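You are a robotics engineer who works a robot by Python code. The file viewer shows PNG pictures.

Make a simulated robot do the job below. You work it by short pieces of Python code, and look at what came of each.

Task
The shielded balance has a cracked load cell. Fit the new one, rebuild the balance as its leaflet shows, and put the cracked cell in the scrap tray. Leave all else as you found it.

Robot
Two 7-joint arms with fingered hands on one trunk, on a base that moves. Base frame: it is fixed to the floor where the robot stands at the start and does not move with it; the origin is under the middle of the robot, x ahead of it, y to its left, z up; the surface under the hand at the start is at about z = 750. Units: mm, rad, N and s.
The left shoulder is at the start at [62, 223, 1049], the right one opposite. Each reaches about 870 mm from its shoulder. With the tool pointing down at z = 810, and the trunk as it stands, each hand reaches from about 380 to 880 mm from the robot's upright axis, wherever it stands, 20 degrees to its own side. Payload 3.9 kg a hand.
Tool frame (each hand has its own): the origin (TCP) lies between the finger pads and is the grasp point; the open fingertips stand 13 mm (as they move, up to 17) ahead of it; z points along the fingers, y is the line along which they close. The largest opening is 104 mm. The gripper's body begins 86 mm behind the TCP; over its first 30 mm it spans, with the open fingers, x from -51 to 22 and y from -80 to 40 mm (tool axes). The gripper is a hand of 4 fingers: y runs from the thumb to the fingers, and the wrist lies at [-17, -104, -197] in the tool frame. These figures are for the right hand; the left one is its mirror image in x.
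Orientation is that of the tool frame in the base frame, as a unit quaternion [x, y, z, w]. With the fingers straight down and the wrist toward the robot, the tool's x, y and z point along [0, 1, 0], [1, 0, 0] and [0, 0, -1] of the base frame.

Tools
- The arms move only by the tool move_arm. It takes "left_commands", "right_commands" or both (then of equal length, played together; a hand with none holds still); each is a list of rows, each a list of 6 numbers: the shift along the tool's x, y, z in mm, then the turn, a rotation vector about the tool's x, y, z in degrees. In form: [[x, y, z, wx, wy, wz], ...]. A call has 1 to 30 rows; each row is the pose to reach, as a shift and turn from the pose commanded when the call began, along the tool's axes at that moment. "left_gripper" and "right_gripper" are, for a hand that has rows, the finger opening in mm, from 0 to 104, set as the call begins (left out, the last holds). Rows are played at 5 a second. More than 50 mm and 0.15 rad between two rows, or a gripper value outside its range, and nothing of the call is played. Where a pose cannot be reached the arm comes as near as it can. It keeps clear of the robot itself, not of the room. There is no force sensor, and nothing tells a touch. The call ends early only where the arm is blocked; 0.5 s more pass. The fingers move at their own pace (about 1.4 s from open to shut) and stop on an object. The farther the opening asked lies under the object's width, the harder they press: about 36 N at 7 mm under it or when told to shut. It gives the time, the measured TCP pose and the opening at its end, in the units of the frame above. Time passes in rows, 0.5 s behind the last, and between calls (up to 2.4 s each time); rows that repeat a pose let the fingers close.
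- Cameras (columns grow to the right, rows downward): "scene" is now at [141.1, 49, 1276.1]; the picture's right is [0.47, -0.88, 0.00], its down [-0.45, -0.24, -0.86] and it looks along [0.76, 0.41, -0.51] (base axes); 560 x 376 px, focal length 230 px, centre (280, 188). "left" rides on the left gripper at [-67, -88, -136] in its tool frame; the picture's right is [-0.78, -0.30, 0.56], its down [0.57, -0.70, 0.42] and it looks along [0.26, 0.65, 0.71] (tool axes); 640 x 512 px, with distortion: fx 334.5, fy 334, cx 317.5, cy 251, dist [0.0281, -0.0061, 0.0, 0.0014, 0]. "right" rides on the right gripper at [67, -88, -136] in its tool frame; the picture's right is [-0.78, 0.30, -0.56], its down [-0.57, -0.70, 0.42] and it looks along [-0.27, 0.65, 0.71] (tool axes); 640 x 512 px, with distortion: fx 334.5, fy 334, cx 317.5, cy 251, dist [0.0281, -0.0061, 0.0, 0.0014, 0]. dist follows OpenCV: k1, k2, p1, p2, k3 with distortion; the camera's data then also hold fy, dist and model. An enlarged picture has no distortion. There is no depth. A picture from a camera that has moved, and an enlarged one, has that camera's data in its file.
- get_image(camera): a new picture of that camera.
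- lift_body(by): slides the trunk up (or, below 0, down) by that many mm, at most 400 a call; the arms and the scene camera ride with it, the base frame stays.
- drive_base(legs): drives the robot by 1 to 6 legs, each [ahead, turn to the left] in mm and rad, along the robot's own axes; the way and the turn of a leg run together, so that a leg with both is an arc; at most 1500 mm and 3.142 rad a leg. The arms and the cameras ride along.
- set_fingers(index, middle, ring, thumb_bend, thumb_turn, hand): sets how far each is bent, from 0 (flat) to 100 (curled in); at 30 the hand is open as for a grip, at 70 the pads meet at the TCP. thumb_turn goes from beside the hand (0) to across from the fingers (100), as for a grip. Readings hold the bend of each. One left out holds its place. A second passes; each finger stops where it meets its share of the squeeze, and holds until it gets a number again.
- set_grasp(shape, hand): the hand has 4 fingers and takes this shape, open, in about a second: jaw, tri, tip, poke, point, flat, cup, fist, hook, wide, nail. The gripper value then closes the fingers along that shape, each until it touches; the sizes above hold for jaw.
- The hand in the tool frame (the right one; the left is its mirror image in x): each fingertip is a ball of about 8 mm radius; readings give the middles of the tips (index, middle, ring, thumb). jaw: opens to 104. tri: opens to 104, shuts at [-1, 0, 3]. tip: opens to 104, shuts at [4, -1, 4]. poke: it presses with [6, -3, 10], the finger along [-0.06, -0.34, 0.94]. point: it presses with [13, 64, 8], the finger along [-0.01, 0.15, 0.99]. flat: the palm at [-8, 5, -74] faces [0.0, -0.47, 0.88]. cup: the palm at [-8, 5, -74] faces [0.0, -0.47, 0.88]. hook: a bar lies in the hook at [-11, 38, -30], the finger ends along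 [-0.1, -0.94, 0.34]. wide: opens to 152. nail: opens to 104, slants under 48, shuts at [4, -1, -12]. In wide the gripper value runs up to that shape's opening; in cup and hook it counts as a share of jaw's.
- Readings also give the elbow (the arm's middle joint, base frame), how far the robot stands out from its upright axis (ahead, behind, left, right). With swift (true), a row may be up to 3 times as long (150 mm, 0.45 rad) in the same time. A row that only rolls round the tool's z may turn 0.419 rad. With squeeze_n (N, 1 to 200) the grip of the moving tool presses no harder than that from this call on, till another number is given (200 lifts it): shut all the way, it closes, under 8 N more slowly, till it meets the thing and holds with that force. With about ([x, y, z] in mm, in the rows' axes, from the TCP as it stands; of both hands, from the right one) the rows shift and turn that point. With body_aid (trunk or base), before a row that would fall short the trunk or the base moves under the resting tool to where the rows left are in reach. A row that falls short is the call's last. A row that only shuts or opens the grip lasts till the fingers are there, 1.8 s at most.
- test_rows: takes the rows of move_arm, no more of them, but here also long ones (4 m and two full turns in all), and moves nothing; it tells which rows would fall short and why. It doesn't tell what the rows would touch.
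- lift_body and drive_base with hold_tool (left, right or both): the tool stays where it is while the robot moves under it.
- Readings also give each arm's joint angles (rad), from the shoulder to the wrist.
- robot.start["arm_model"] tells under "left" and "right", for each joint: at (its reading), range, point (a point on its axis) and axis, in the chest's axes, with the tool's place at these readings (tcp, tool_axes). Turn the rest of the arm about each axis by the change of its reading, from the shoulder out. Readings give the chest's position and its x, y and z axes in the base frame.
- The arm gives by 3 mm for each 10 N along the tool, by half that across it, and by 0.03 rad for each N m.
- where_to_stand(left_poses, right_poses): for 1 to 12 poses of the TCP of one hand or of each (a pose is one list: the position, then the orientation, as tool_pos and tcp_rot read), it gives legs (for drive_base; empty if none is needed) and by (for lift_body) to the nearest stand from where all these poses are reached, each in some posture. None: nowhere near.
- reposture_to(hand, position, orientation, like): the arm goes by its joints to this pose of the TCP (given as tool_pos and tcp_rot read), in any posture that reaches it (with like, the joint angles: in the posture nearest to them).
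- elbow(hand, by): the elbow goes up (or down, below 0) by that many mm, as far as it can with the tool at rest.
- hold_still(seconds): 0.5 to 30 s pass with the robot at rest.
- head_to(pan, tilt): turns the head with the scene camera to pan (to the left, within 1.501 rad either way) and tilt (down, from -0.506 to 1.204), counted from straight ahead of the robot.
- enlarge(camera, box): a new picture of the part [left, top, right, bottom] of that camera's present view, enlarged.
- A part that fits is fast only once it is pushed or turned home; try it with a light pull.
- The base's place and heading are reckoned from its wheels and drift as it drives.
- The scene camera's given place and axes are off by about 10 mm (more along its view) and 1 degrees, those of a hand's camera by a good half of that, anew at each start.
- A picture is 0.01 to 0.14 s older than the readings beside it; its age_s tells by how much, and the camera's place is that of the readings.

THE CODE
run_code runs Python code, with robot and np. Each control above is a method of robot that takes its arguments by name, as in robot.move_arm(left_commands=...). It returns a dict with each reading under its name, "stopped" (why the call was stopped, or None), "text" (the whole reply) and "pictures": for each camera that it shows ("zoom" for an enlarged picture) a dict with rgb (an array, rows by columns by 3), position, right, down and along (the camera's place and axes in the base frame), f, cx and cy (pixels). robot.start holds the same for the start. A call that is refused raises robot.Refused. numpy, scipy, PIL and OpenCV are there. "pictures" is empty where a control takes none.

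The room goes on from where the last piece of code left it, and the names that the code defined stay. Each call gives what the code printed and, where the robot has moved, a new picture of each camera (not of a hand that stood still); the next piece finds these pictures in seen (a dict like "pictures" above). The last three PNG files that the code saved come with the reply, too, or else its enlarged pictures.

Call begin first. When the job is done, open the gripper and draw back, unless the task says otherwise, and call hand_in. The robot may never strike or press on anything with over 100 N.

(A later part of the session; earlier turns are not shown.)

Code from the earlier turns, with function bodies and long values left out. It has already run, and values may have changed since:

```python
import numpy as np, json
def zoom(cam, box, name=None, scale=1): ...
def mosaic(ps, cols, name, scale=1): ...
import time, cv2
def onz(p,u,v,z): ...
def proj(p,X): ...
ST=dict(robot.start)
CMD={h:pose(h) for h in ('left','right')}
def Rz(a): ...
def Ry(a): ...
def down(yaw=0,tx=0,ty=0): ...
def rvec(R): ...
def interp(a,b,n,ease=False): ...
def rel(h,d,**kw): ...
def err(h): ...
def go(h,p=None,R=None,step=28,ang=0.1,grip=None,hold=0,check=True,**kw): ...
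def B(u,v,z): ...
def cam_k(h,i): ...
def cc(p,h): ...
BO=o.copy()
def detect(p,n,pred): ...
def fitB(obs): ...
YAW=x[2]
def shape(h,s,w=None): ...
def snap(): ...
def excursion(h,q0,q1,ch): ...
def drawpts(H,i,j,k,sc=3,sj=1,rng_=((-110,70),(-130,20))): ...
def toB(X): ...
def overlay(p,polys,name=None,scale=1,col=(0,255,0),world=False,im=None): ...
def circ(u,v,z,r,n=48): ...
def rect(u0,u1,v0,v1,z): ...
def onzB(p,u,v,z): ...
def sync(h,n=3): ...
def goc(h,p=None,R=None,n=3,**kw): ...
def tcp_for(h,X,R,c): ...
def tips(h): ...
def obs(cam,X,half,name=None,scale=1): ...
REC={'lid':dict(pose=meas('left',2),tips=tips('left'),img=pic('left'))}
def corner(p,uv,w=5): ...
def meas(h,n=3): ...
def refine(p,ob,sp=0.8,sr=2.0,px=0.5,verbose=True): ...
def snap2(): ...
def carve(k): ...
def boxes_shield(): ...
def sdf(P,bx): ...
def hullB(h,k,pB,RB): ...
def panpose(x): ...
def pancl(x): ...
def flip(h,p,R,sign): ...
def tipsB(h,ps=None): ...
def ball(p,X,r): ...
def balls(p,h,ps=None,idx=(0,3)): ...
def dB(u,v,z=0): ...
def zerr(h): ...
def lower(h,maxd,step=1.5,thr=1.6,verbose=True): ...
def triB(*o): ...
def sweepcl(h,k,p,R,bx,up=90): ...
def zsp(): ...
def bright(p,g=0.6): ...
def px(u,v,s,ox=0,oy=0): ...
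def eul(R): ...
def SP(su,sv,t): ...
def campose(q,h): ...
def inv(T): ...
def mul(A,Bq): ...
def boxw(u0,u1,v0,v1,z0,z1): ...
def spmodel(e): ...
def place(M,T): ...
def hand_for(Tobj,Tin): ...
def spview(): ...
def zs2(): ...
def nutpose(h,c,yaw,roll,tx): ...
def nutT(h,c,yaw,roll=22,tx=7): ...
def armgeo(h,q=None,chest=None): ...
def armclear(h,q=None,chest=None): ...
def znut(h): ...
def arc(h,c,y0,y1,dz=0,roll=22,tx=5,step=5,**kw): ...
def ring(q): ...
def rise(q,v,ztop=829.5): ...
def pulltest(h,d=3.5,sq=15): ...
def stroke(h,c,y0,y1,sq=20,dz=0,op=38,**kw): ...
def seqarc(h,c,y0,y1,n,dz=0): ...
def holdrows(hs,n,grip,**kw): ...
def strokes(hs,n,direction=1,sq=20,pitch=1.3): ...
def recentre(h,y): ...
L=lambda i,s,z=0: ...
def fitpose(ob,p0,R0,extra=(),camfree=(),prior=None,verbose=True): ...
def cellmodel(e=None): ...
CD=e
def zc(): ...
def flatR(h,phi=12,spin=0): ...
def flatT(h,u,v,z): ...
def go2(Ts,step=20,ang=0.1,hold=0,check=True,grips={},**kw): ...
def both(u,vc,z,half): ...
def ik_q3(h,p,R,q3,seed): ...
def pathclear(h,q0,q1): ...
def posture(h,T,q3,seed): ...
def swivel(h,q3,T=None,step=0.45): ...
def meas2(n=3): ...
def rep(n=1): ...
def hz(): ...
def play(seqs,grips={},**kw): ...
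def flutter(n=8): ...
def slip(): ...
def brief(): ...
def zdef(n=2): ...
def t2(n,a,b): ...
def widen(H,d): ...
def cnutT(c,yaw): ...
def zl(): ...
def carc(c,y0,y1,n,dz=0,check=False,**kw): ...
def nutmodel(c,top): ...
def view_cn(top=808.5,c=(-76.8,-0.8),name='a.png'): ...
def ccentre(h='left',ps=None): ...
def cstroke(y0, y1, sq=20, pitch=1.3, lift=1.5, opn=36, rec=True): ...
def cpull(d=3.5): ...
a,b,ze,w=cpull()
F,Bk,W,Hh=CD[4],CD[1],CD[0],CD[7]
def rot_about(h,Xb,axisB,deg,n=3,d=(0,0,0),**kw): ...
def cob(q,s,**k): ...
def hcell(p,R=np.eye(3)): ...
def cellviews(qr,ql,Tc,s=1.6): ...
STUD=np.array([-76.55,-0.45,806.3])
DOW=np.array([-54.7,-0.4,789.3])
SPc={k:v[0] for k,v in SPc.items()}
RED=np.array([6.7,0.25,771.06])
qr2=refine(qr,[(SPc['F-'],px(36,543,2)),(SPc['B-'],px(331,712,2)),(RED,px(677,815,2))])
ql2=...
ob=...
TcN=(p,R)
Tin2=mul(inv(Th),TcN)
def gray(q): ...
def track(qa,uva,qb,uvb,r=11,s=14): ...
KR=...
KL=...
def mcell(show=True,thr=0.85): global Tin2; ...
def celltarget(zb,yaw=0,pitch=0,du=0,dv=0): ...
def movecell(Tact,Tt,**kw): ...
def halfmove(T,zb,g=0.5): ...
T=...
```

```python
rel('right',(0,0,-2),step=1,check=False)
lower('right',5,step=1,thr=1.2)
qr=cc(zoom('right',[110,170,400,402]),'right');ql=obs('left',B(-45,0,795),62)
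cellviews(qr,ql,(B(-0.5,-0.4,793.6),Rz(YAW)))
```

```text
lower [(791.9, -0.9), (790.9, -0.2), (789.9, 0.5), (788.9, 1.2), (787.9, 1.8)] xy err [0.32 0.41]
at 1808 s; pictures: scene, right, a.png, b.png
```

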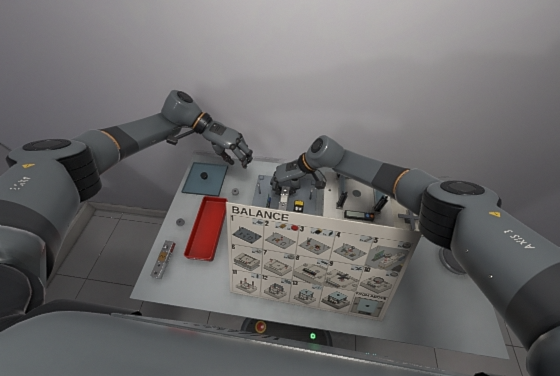

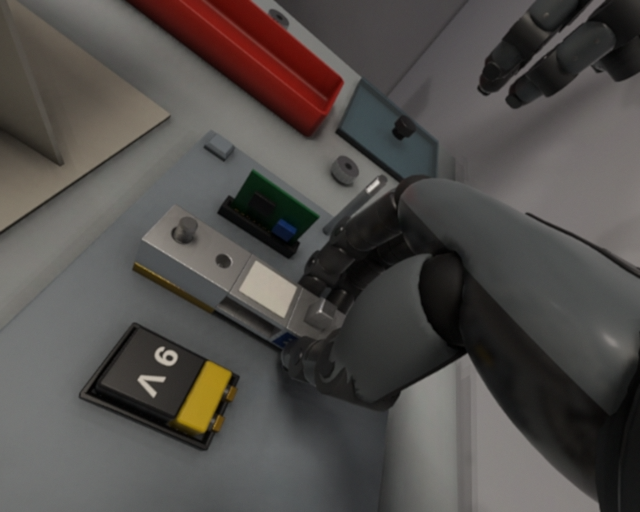

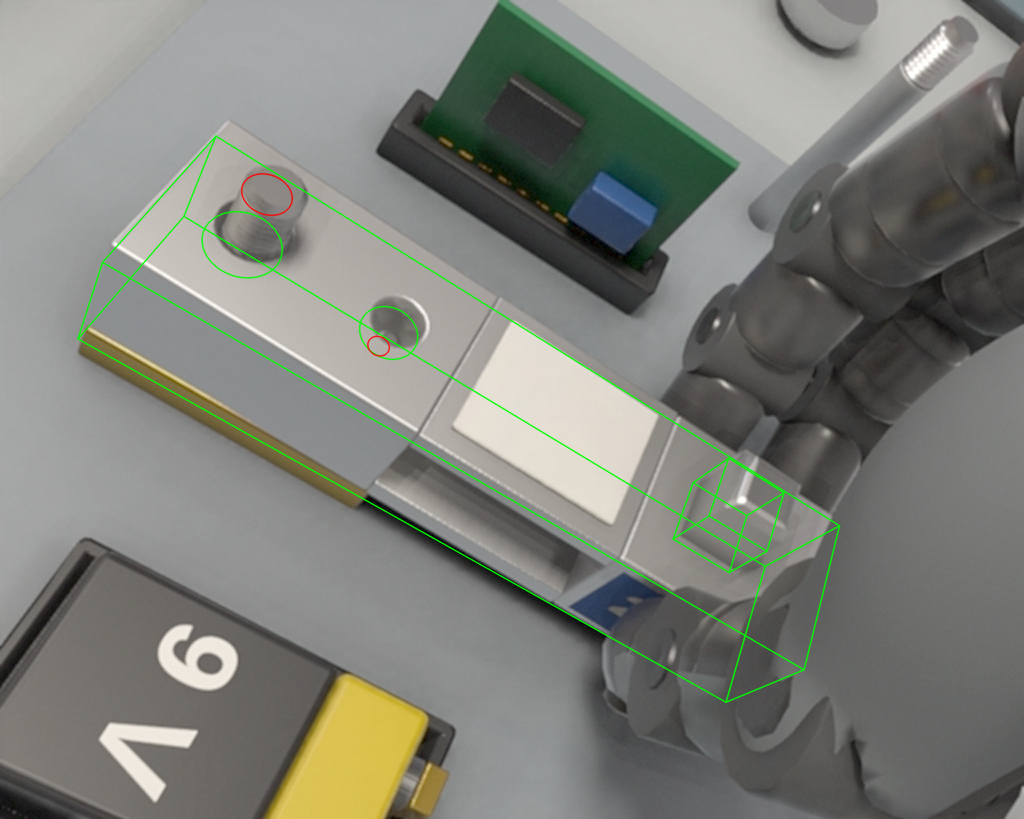

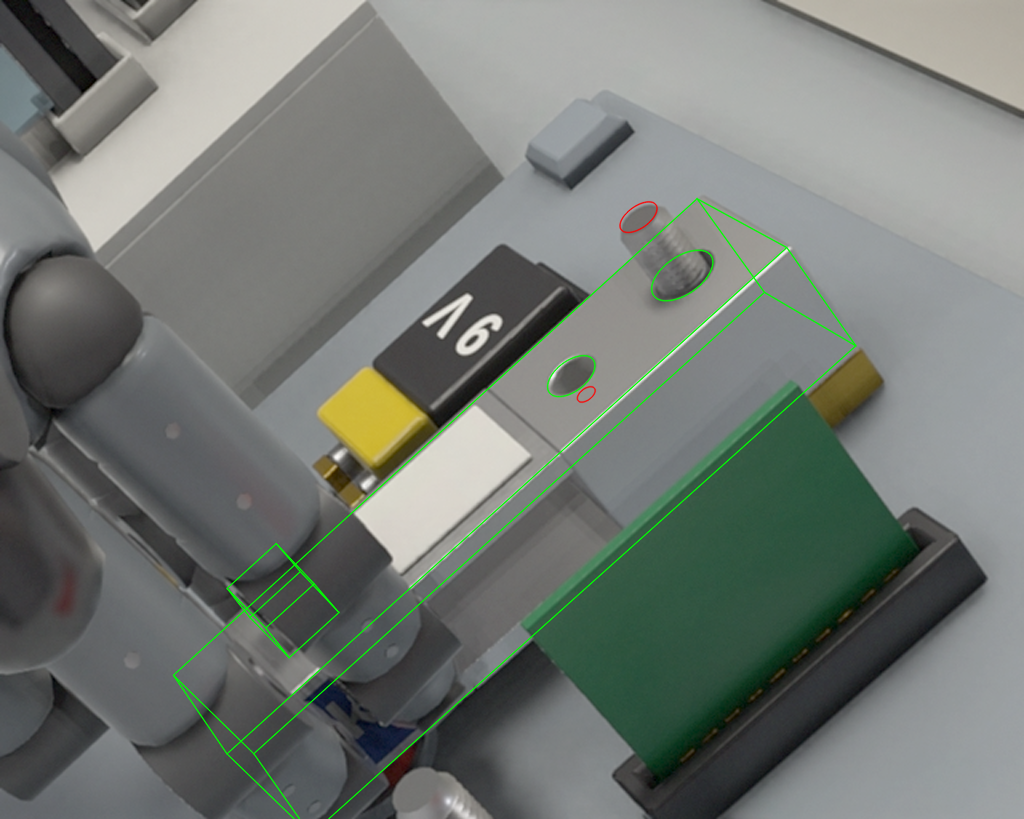

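```python
rel('right',(0,0,1.5),check=False)
go('right',grip=36,hold=5,check=False)
rel('right',(0,0,30),step=5,check=False)
rel('right',(0,0,30),step=10)
qr=obs('right',B(-35,0,790),66);ql=obs('left',B(-35,0,790),66)
cellviews(qr,ql,(B(-0.5,-0.4,793.6),Rz(YAW)))
```

```text
at 1813 s; pictures: scene, right, a.png, b.png
```

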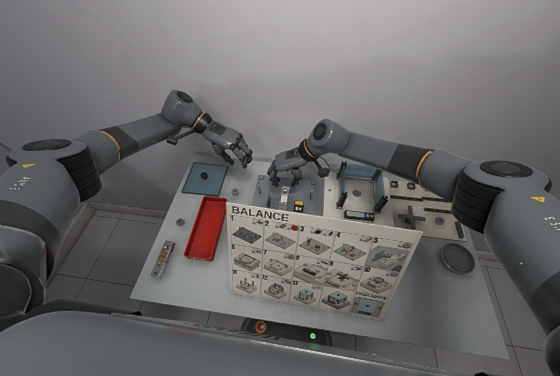

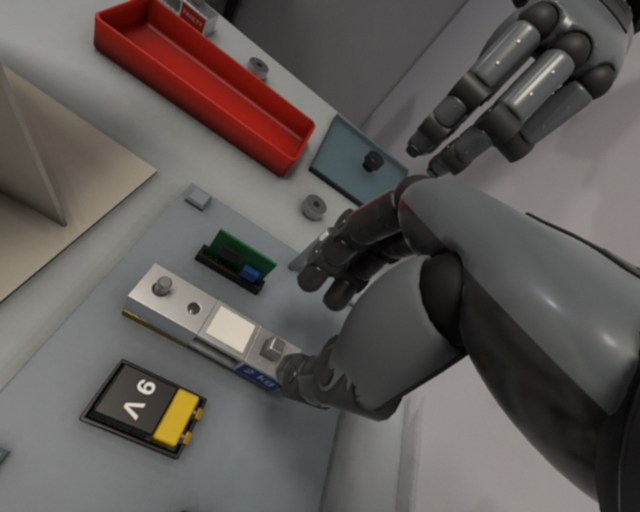

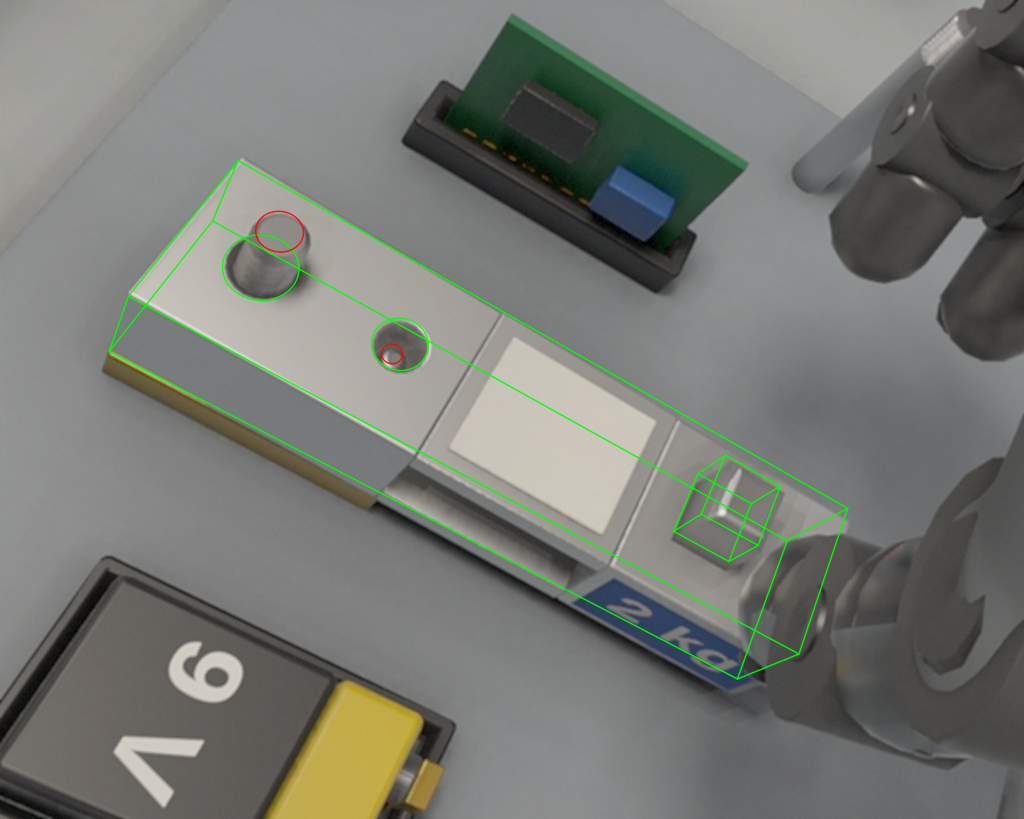

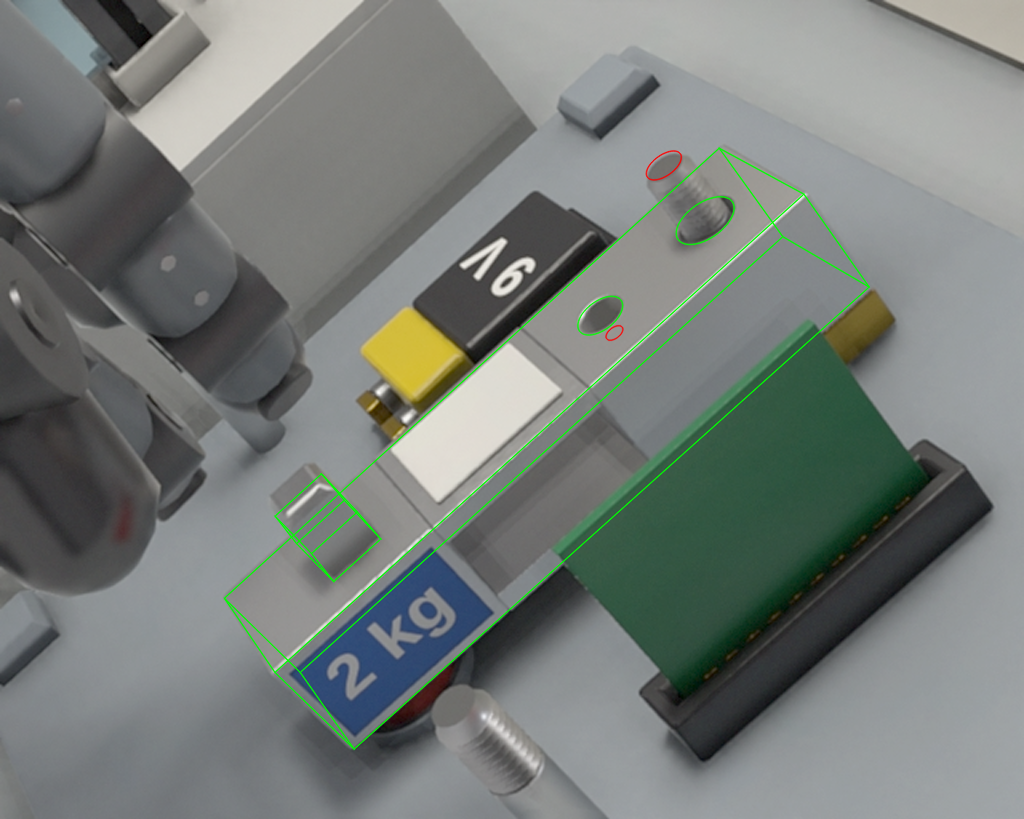

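```python
go('right',B(0,-60,960),down(YAW+92,0),step=25)
goc('right',B(-10,-230,985),down(YAW+100,-18),step=25,grip=60)
goc('left',*cnutT([-1.5,181.5,860],-120),step=20,grip=38)
goc('left',*cnutT([-1.5,181.5,785],-120),step=15)
def nutedge(q,c,top,r=13,show=None):
    # fit centre of the top face by edge search along its rim
    g=gray(q);pts=[]
    def cost(x):
        t=np.linspace(0,2*np.pi,72,endpoint=False);s=0
        for rr,w in((4,1.5),(r,1)):
            f=lambda R_:proj(q,np.c_[x[0]+R_*np.cos(t),x[1]+R_*np.sin(t),top+0*t]@Rz(YAW).T+BO).astype(np.float32)
            a,b=f(rr-0.25),f(rr+0.25)
            va=cv2.remap(g,a[None,:,0],a[None,:,1],cv2.INTER_LINEAR);vb=cv2.remap(g,b[None,:,0],b[None,:,1],cv2.INTER_LINEAR)
            s+=w*np.minimum(np.abs(va-vb),15).mean()
        return -s
    G=[(c[0]+i,c[1]+j) for i in np.arange(-4,4.01,0.25) for j in np.arange(-4,4.01,0.25)]
    x=min(G,key=cost);return np.array(x)
q=obs('left',B(-1.5,181.5,760),30);c=nutedge(q,(-1.5,181.5),765);print(c)
overlay(bright(q),nutmodel(c,765),'a.png',scale=1.5);print(armclear('right'))
```

```text
[ -1.75 180.5 ]
{'wrist': np.float64(220.0), 'fore': np.float64(185.0), 'upper': np.float64(230.0), 'hand': np.float64(186.0), 'cam': np.float64(152.0)}
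at 1824 s; pictures: scene, right, left, a.png
```

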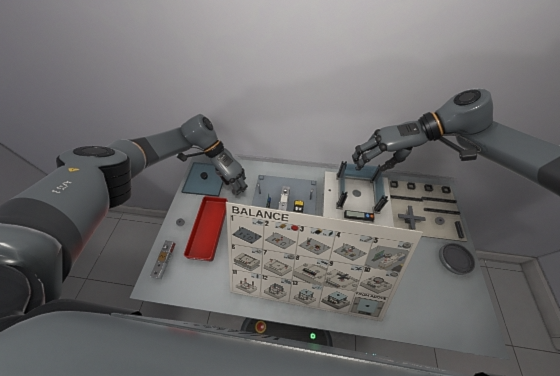

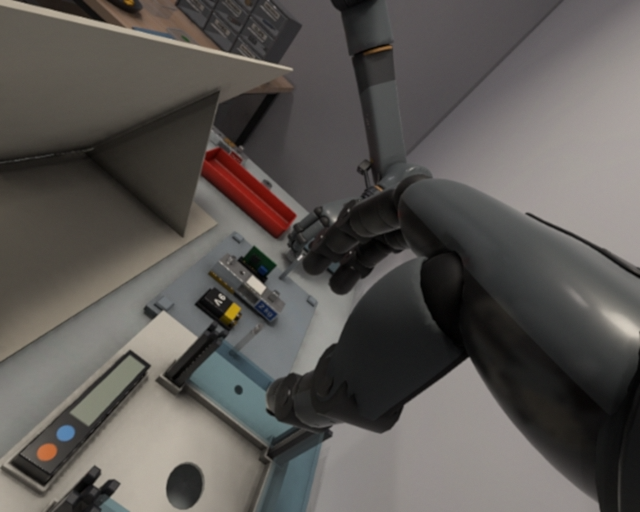

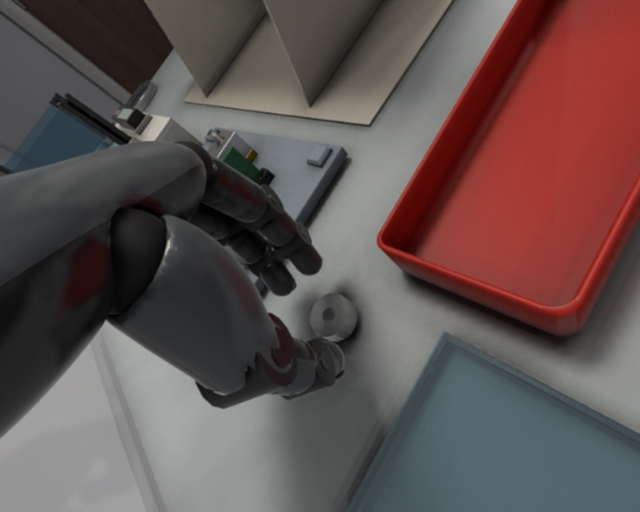

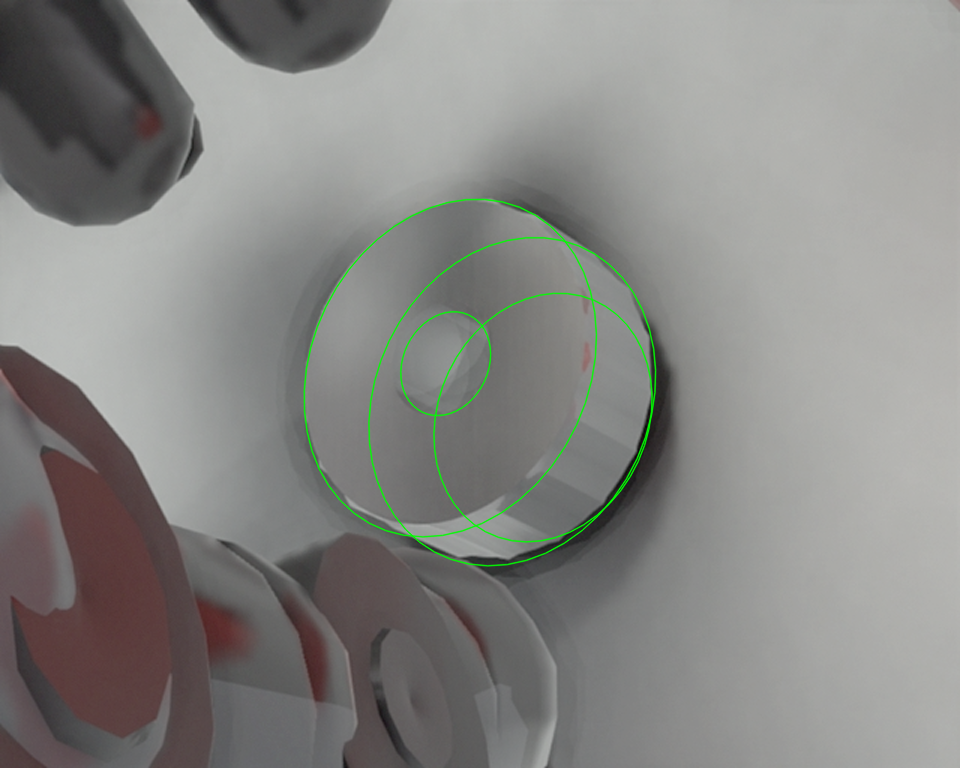

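```python
c=np.array([-1.7,180.3,763.4])
go('left',*cnutT(c+[0,0,1.5],-120),step=4,check=False);sync('left',3);go('left',*cnutT(c,-120),check=False,hold=1)
print(tipsB('left',meas('left',2)).round(1),zerr('left'))
go('left',grip=5,hold=6,squeeze_n=8,check=False);go('left',grip=4,hold=3,squeeze_n=18,check=False)
print(ST['left_width'],ccentre(ps=meas('left',2)),np.array(tips('left')).round(1).tolist())
a=znut('left')
rel('left',(0,0,20),step=4,check=False);b=znut('left')
mosaic([bright(x) for x in (REC['cn']['z'],a,b)],3,'a.png')
```

```text
[[-22.8 163.  761.4]
 [ -4.7 154.7 761.6]
 [ 28.1 173.  819.4]
 [ 12.9 205.6 762. ]] (array([ 1. ,  0.6, -1.3]), array([ 0.67,  0.44, -0.8 ]))
16.7 (array([ -0.4, 181. ]), np.float64(18.5), array([761.9, 761. , 764.7])) [[-8.4, 15.9, 4.4], [11.8, 15.0, 5.2], [29.2, -3.7, -63.7], [0.7, -18.6, 1.6]]
at 1833 s; pictures: scene, left, a.png
```

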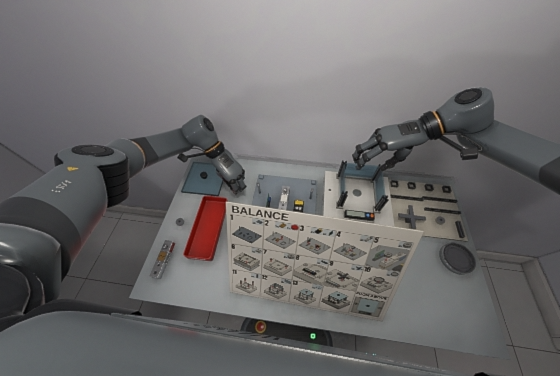

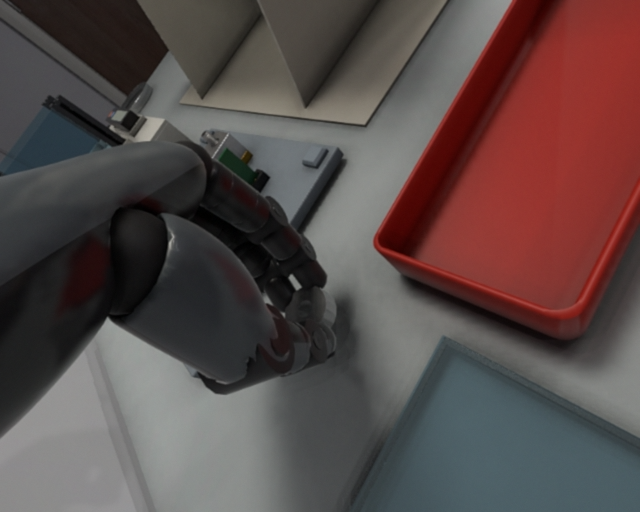

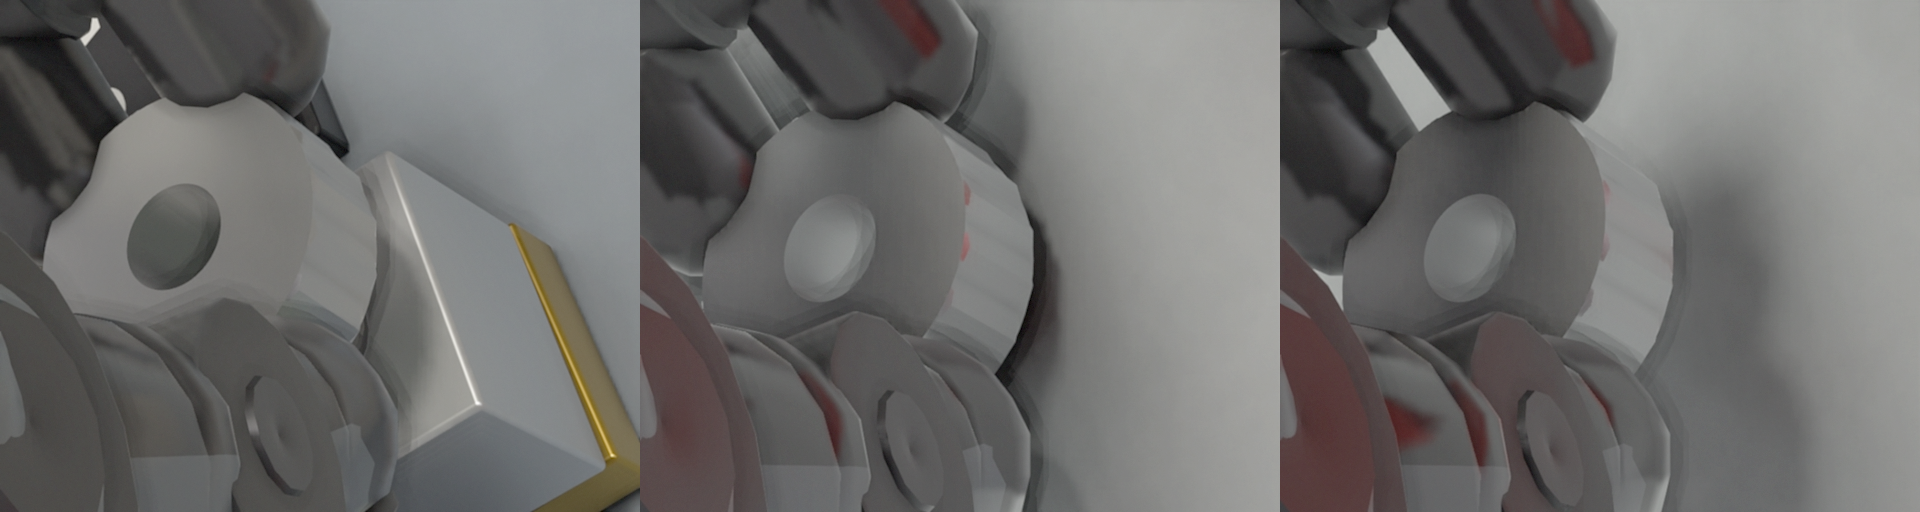

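```python
Th=campose(a,'left');X=onz(a,190,248,765.0);NIN=Th[1].T@(X-Th[0]);print('ray/table',NIN)
T3=np.array(tips('left'))[[0,1,3]];A=2*(T3[1:,:2]-T3[0,:2]);bb=(T3[1:,:2]**2).sum(1)-(T3[0,:2]**2).sum();print('tips',np.linalg.solve(A,bb))
Th0=campose(REC['cn']['z'],'left');print('ref',[ (z,toB(onz(REC['cn']['z'],174,236,z)).round(1)) for z in (815,816,817,818)],toB(Th0[0]))
def nutat(top,yaw,c=STUD[:2]):
    R=down(YAW+yaw);return B(c[0],c[1],top)-R@NIN,R
go('left',*cnutT([-1.7,180,880],-120),step=15)
go('left',*nutat(880,-120),step=18)
goc('left',*nutat(826,-160),step=10)
qr=obs('right',B(-76.5,0,812),32);ql=obs('left',B(-76.5,0,812),30)
def nutviews(qr,ql,top,S=None,s=1.5,name='a.png'):
    S=STUD if S is None else S
    ims=[]
    for q in (qr,ql):
        im=overlay(bright(q),nutmodel(top[:2],top[2]),scale=s);ims.append(overlay(q,[circ(*S,3)],scale=s,col=(255,0,0),im=im))
    mosaic(ims,2,name)
Th=campose(ql,'left');top=toB(Th[0]+Th[1]@NIN);print(top)
nutviews(qr,ql,top)
```

```text
ray/table [ 0.56 -0.29  1.02]
tips [ 1.01 -0.07]
ref [(815, array([-75.8,  -2.7, 815. ])), (816, array([-76.4,  -1.9, 816. ])), (817, array([-76.9,  -1.2, 817. ])), (818, array([-77.4,  -0.5, 818. ]))] [-78.08  -0.2  817.28]
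[-76.44  -1.22 826.63]
at 1841 s; pictures: scene, left, a.png
```

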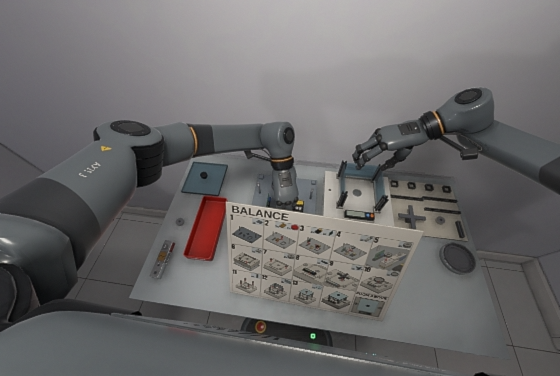

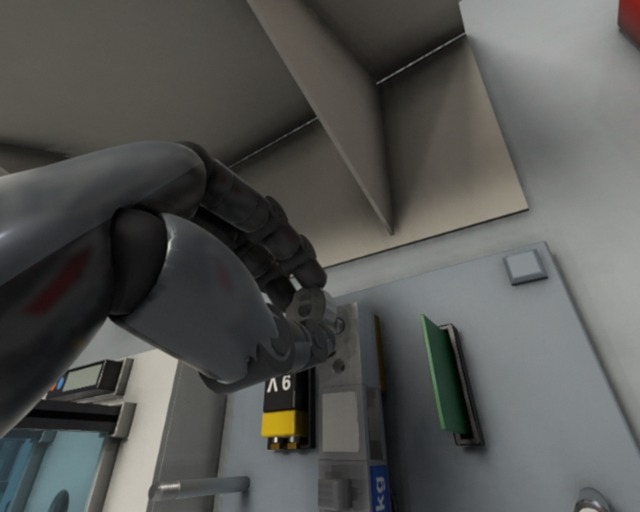

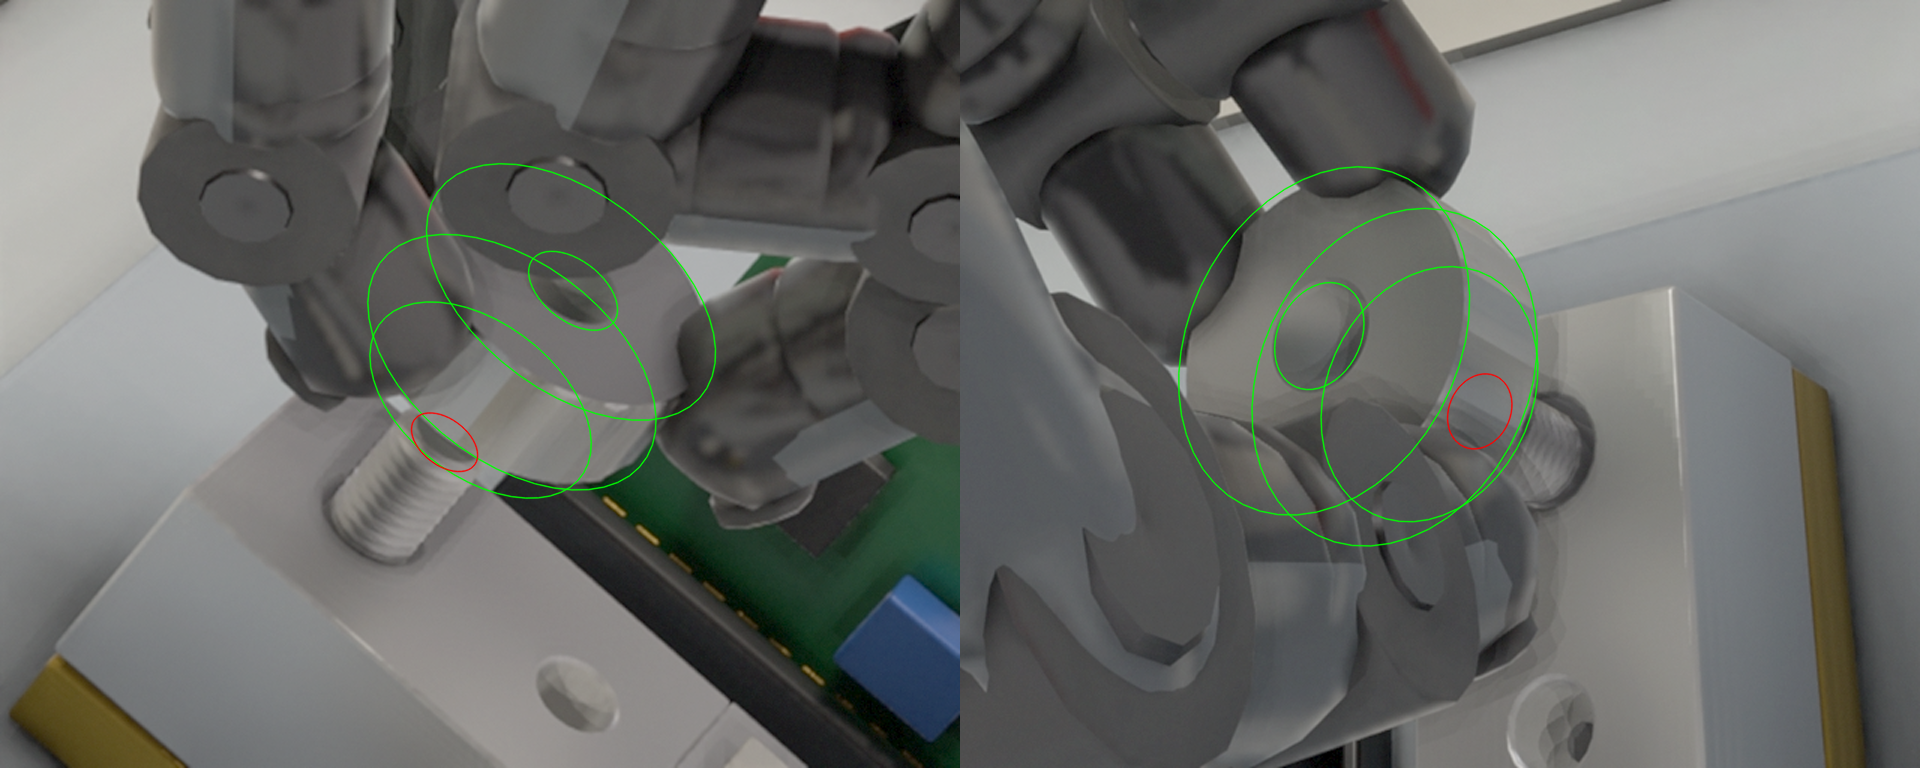

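```python
sync('left',4);go('left',*nutat(822,-160),step=1.5,check=False,hold=1)
m=meas('left',3);print(toB(m[0]+m[1]@NIN))
lower('left',12,step=1.2,thr=1.8)
qr=obs('right',B(-76.5,0,806),32);ql=obs('left',B(-76.5,0,806),30)
Th=campose(ql,'left');top=toB(Th[0]+Th[1]@NIN);print(top,ST['left_width'])
nutviews(qr,ql,top)
```

```text
[-75.01  -0.37 821.99]
lower [(821.8, 1.0), (820.6, 1.0), (819.4, -1.0), (818.2, -0.3), (817.0, -1.1), (815.8, -0.6), (814.6, -0.8), (813.4, -0.1), (812.2, 0.7), (811.0, 1.7)] xy err [0.77 0.23]
[-75.03  -1.1  811.72] 16.3
at 1848 s; pictures: scene, left, a.png
```

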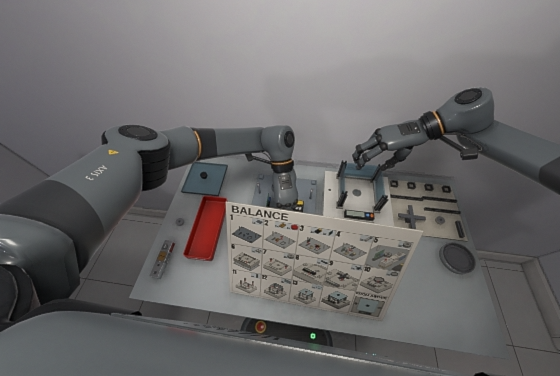

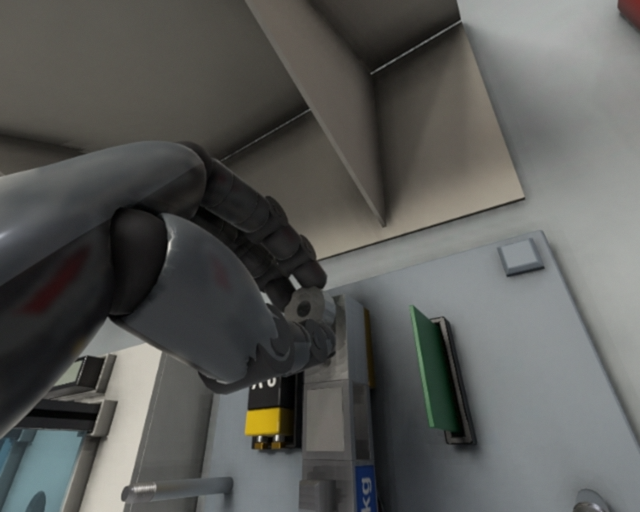

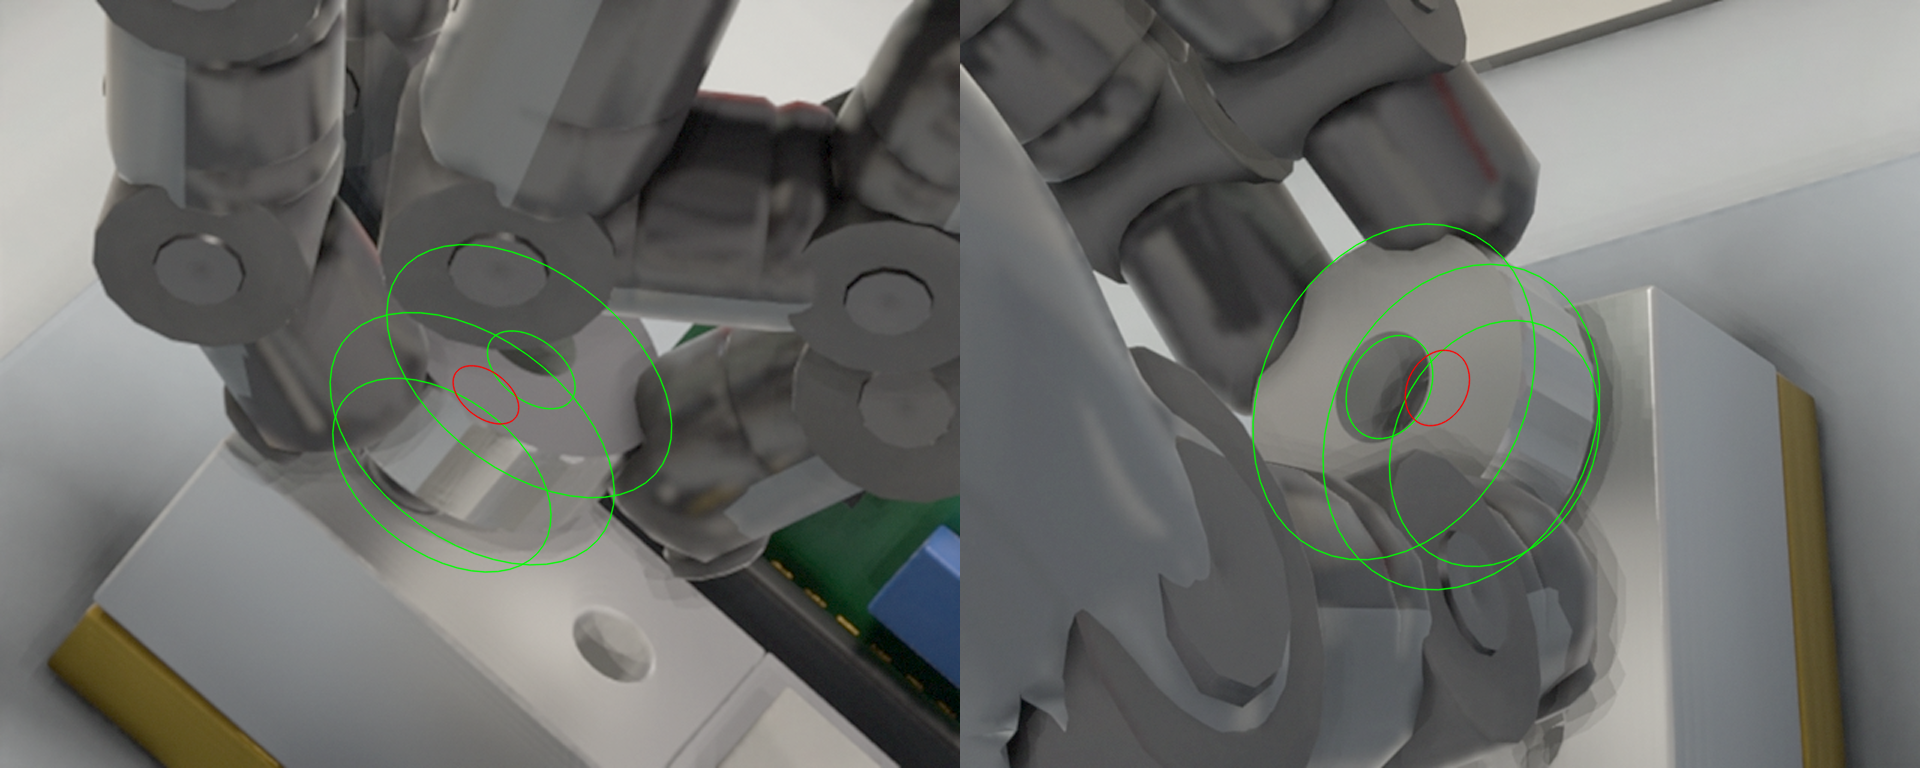

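```python
cn=np.array([-76.7,-0.4,812.3])
go('left',*cnutT(cn,-160),step=1,check=False)
carc(cn,-160,-90,10);print(err('left'),ccentre())
sync('left',3);cn[2]=809.8
go('left',*cnutT(cn,-90),step=1,check=False,hold=1);print(zerr('left'))
ims=[bright(obs('left',B(cn[0],cn[1],805),26))]
carc(cn,-90,-165,10,-0.3);print(err('left'),ccentre(),ST['left_width'])
cn[2]=810.3;CT={'deg':-75,'y':-165}
for k in range(2): cstroke(-90,-165)
ims.append(bright(obs('right',B(cn[0],cn[1],800),32)))
a,b,ze,w=cpull(3);print(ze,w);rel('left',(0,0,-3),step=1.5,check=False)
mosaic(ims+[a,b],2,'a.png')
```

```text
(array([1.94, 1.21, 0.1 ]), array([ 0.24, -0.1 , -0.15])) (array([-74.6,   1. ]), np.float64(18.3), array([811.1, 810.4, 812.5]))
(array([ 0.18, -0.82,  1.  ]), array([ 0.35, -0.54,  1.69]))
(array([-0.51, -0.16,  0.2 ]), array([0.  , 0.  , 0.23])) (array([-76.2,  -0.8]), np.float64(17.2), array([809. , 808.8, 809.7])) 15.6
Traceback (most recent call last):
  File "code147", line 9, in <module>
    for k in range(2): cstroke(-90,-165)
                       ~~~~~~~^^^^^^^^^^
  File "code110", line 7, in cstroke
    play({'left':[cnutT(cn+[0,0,lift*min(1,i)],ycur+(y0-ycur)*i/n) for i in range(1,n+1)]+[cnutT(cn+[0,0,lift],y0)]})
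    ~~~~^^^^^^^^^^^^^^^^^^^^^^^^^^^^^^^^^^^^^^^^^^^^^^^^^^^^^^^^^^^^^^^^^^^^^^^^^^^^^^^^^^^^^^^^^^^^^^^^^^^^^^^^^^^^^
  File "code91", line 10, in play
    r=upd(robot.move_arm(**a))
          ~~~~~~~~~~~~~~^^^^^
Refused: row 1 steps farther than a row can; nothing moved
at 1858 s; pictures: scene, left, 2843_zoom.png
```

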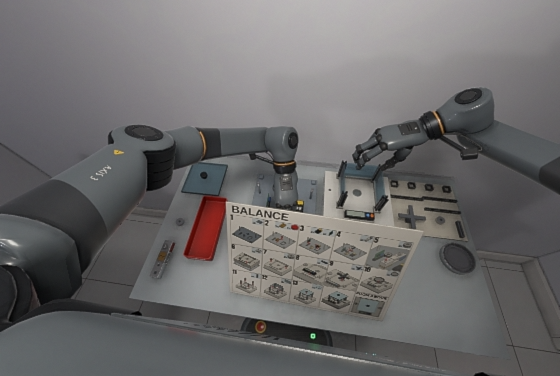

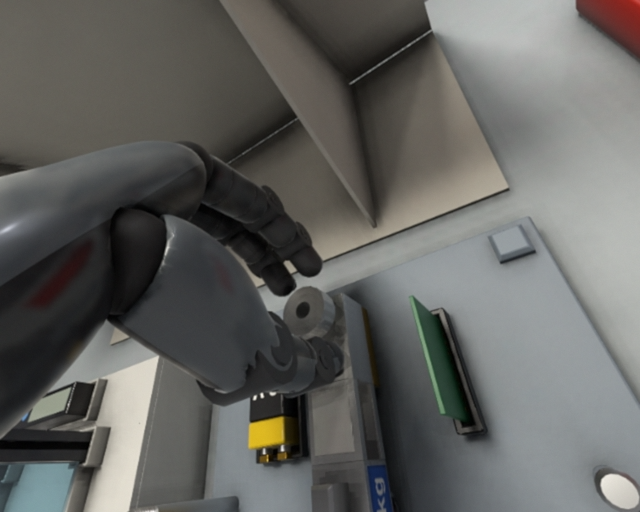

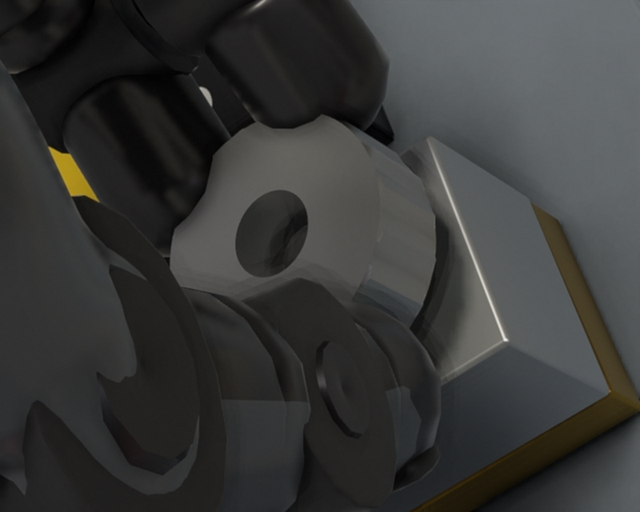

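```python
def cstroke(y0,y1,sq=20,pitch=1.3,lift=1.5,opn=36,rec=True):
    ycur=CT.get('y',-90)
    go('left',grip=opn,hold=2,check=False)
    n=max(1,int(np.ceil(abs(ycur-y0)/16)))
    play({'left':[cnutT(cn+[0,0,lift],ycur+(y0-ycur)*i/n) for i in range(0,n+1)]+[cnutT(cn+[0,0,lift],y0)]});CT['y']=y0
    if rec: sync('left',2)
    go('left',*cnutT(cn,y0),check=False,hold=1)
    e=err('left')[0];assert np.linalg.norm(e)<3.5,e
    go('left',grip=5,hold=4,squeeze_n=sq,check=False)
    c0=ccentre();w0=ST['left_width'];assert 10<w0<22,w0
    dz=pitch*(y1-y0)/360
    carc(cn,y0,y1,max(2,int(np.ceil(abs(y1-y0)/7.5))),dz);cn[2]+=dz;CT['y']=y1;CT['deg']+=y1-y0
    c1=ccentre();w1=ST['left_width']
    print(CT['deg'],'w',w0,w1,'c',c0[0],c0[2],c1[0],c1[2],'err',err('left')[0].round(1),err('left')[1].round(1))
    assert 10<w1<22,w1
    assert min(armclear('left').values())>10,armclear('left')
for k in range(3): cstroke(-90,-165)
ims=[bright(obs('right',B(-45,0,795),62))]
a,b,ze,w=cpull(3);print(ze,w);rel('left',(0,0,-3),step=1.5,check=False)
mosaic(ims+[a,b],3,'a.png')
```

```text
-150 w 20.1 18.4 c [-75.2   0.1] [808.8 809.1 811. ] [-76.1  -0.6] [808.8 808.8 810.6] err [ 0.9  0.  -0.8] [ 0.2 -0.1 -0.3]
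-225 w 18.1 18.3 c [-76.1   0.4] [807.4 809.1 809.9] [-75.5  -1.3] [808.6 810.3 810.9] err [-0.   0.2 -0.1] [-0.1 -0.1  0. ]
-300 w 19.4 16.2 c [-77.3   0.1] [806.8 809.4 809.4] [-77.   -0.1] [806.7 808.5 808. ] err [-0.4 -0.6 -1.4] [ 0.2  0.1 -0. ]
-2.3 15.9
at 1887 s; pictures: scene, left, a.png
```

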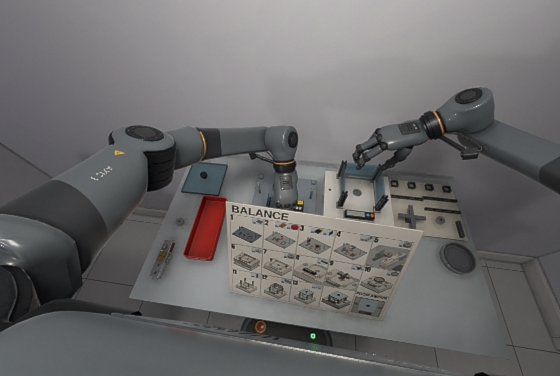

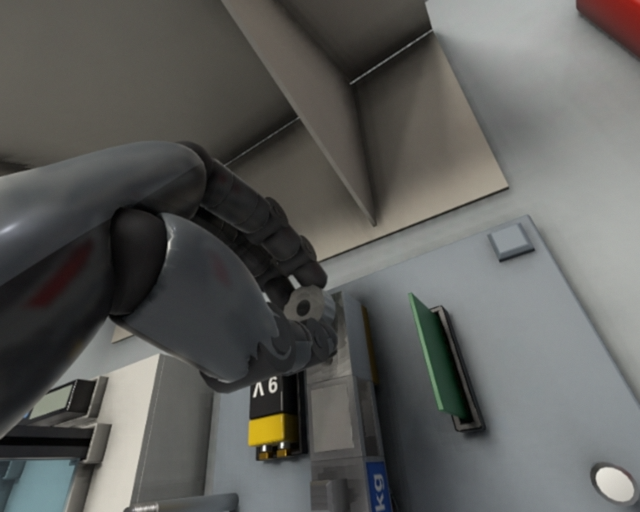

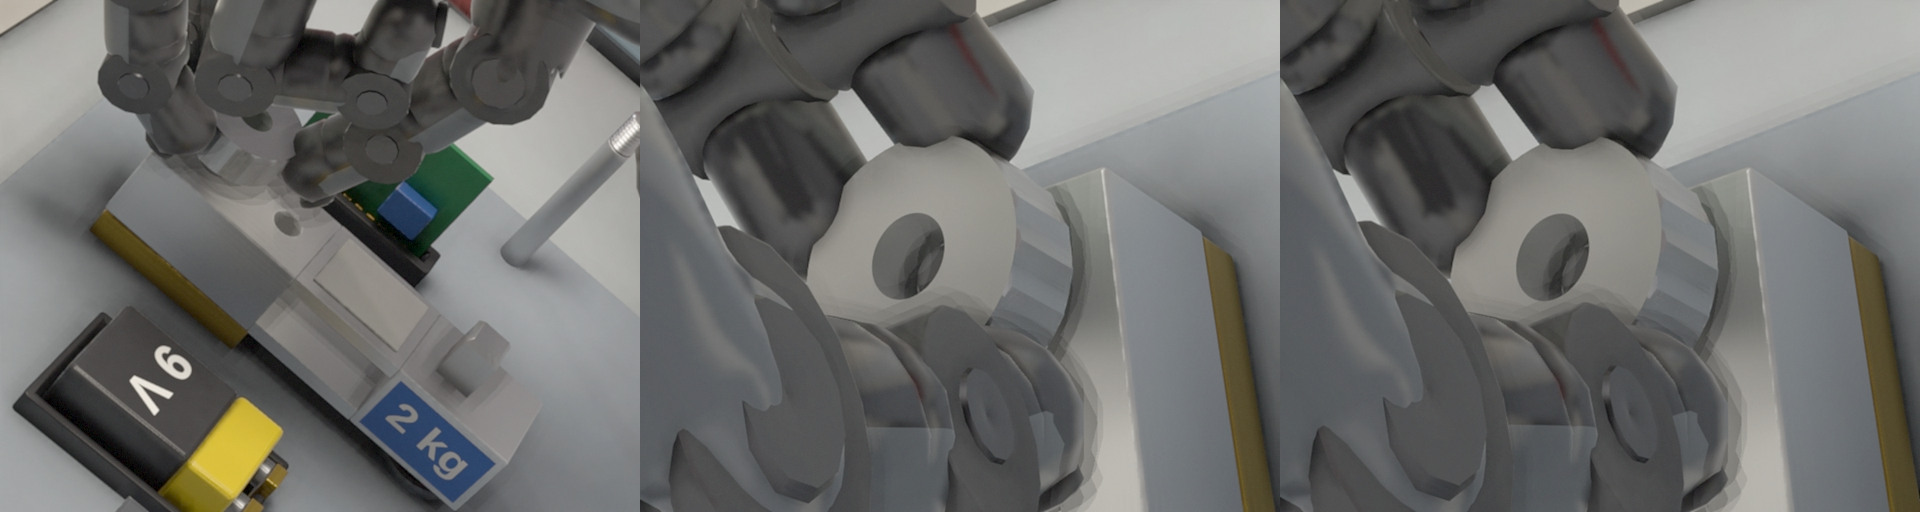

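```python
REC['new_ref_r']=obs('right',B(-45,0,795),62)
ims=[]
for k in range(13):
    cstroke(-90,-165)
    if k in(5,12): ims+=[bright(obs('left',B(cn[0],cn[1],805),26)),bright(obs('right',B(-45,0,795),62))]
print(cn);mosaic(ims,2,'a.png')
```

```text
-375 w 21.9 19.0 c [-76.6  -0.1] [807.1 807.2 807.5] [-76.6   0.5] [807.7 808.5 809.8] err [ 0.5  0.2 -0.6] [-0.1 -0.2 -0.1]
-450 w 18.6 18.1 c [-76.  -0.] [806.9 808.1 808.4] [-76.3  -0.4] [807.8 808.5 809.6] err [-0.   0.5 -1.1] [ 0.1 -0.1 -0.1]
Traceback (most recent call last):
  File "code149", line 4, in <module>
    cstroke(-90,-165)
    ~~~~~~~^^^^^^^^^^
  File "code148", line 8, in cstroke
    e=err('left')[0];assert np.linalg.norm(e)<3.5,e
                            ^^^^^^^^^^^^^^^^^^^^^
AssertionError: [-2.16  1.71 -2.25]
at 1910 s; pictures: scene, left, 2887_zoom.png
```

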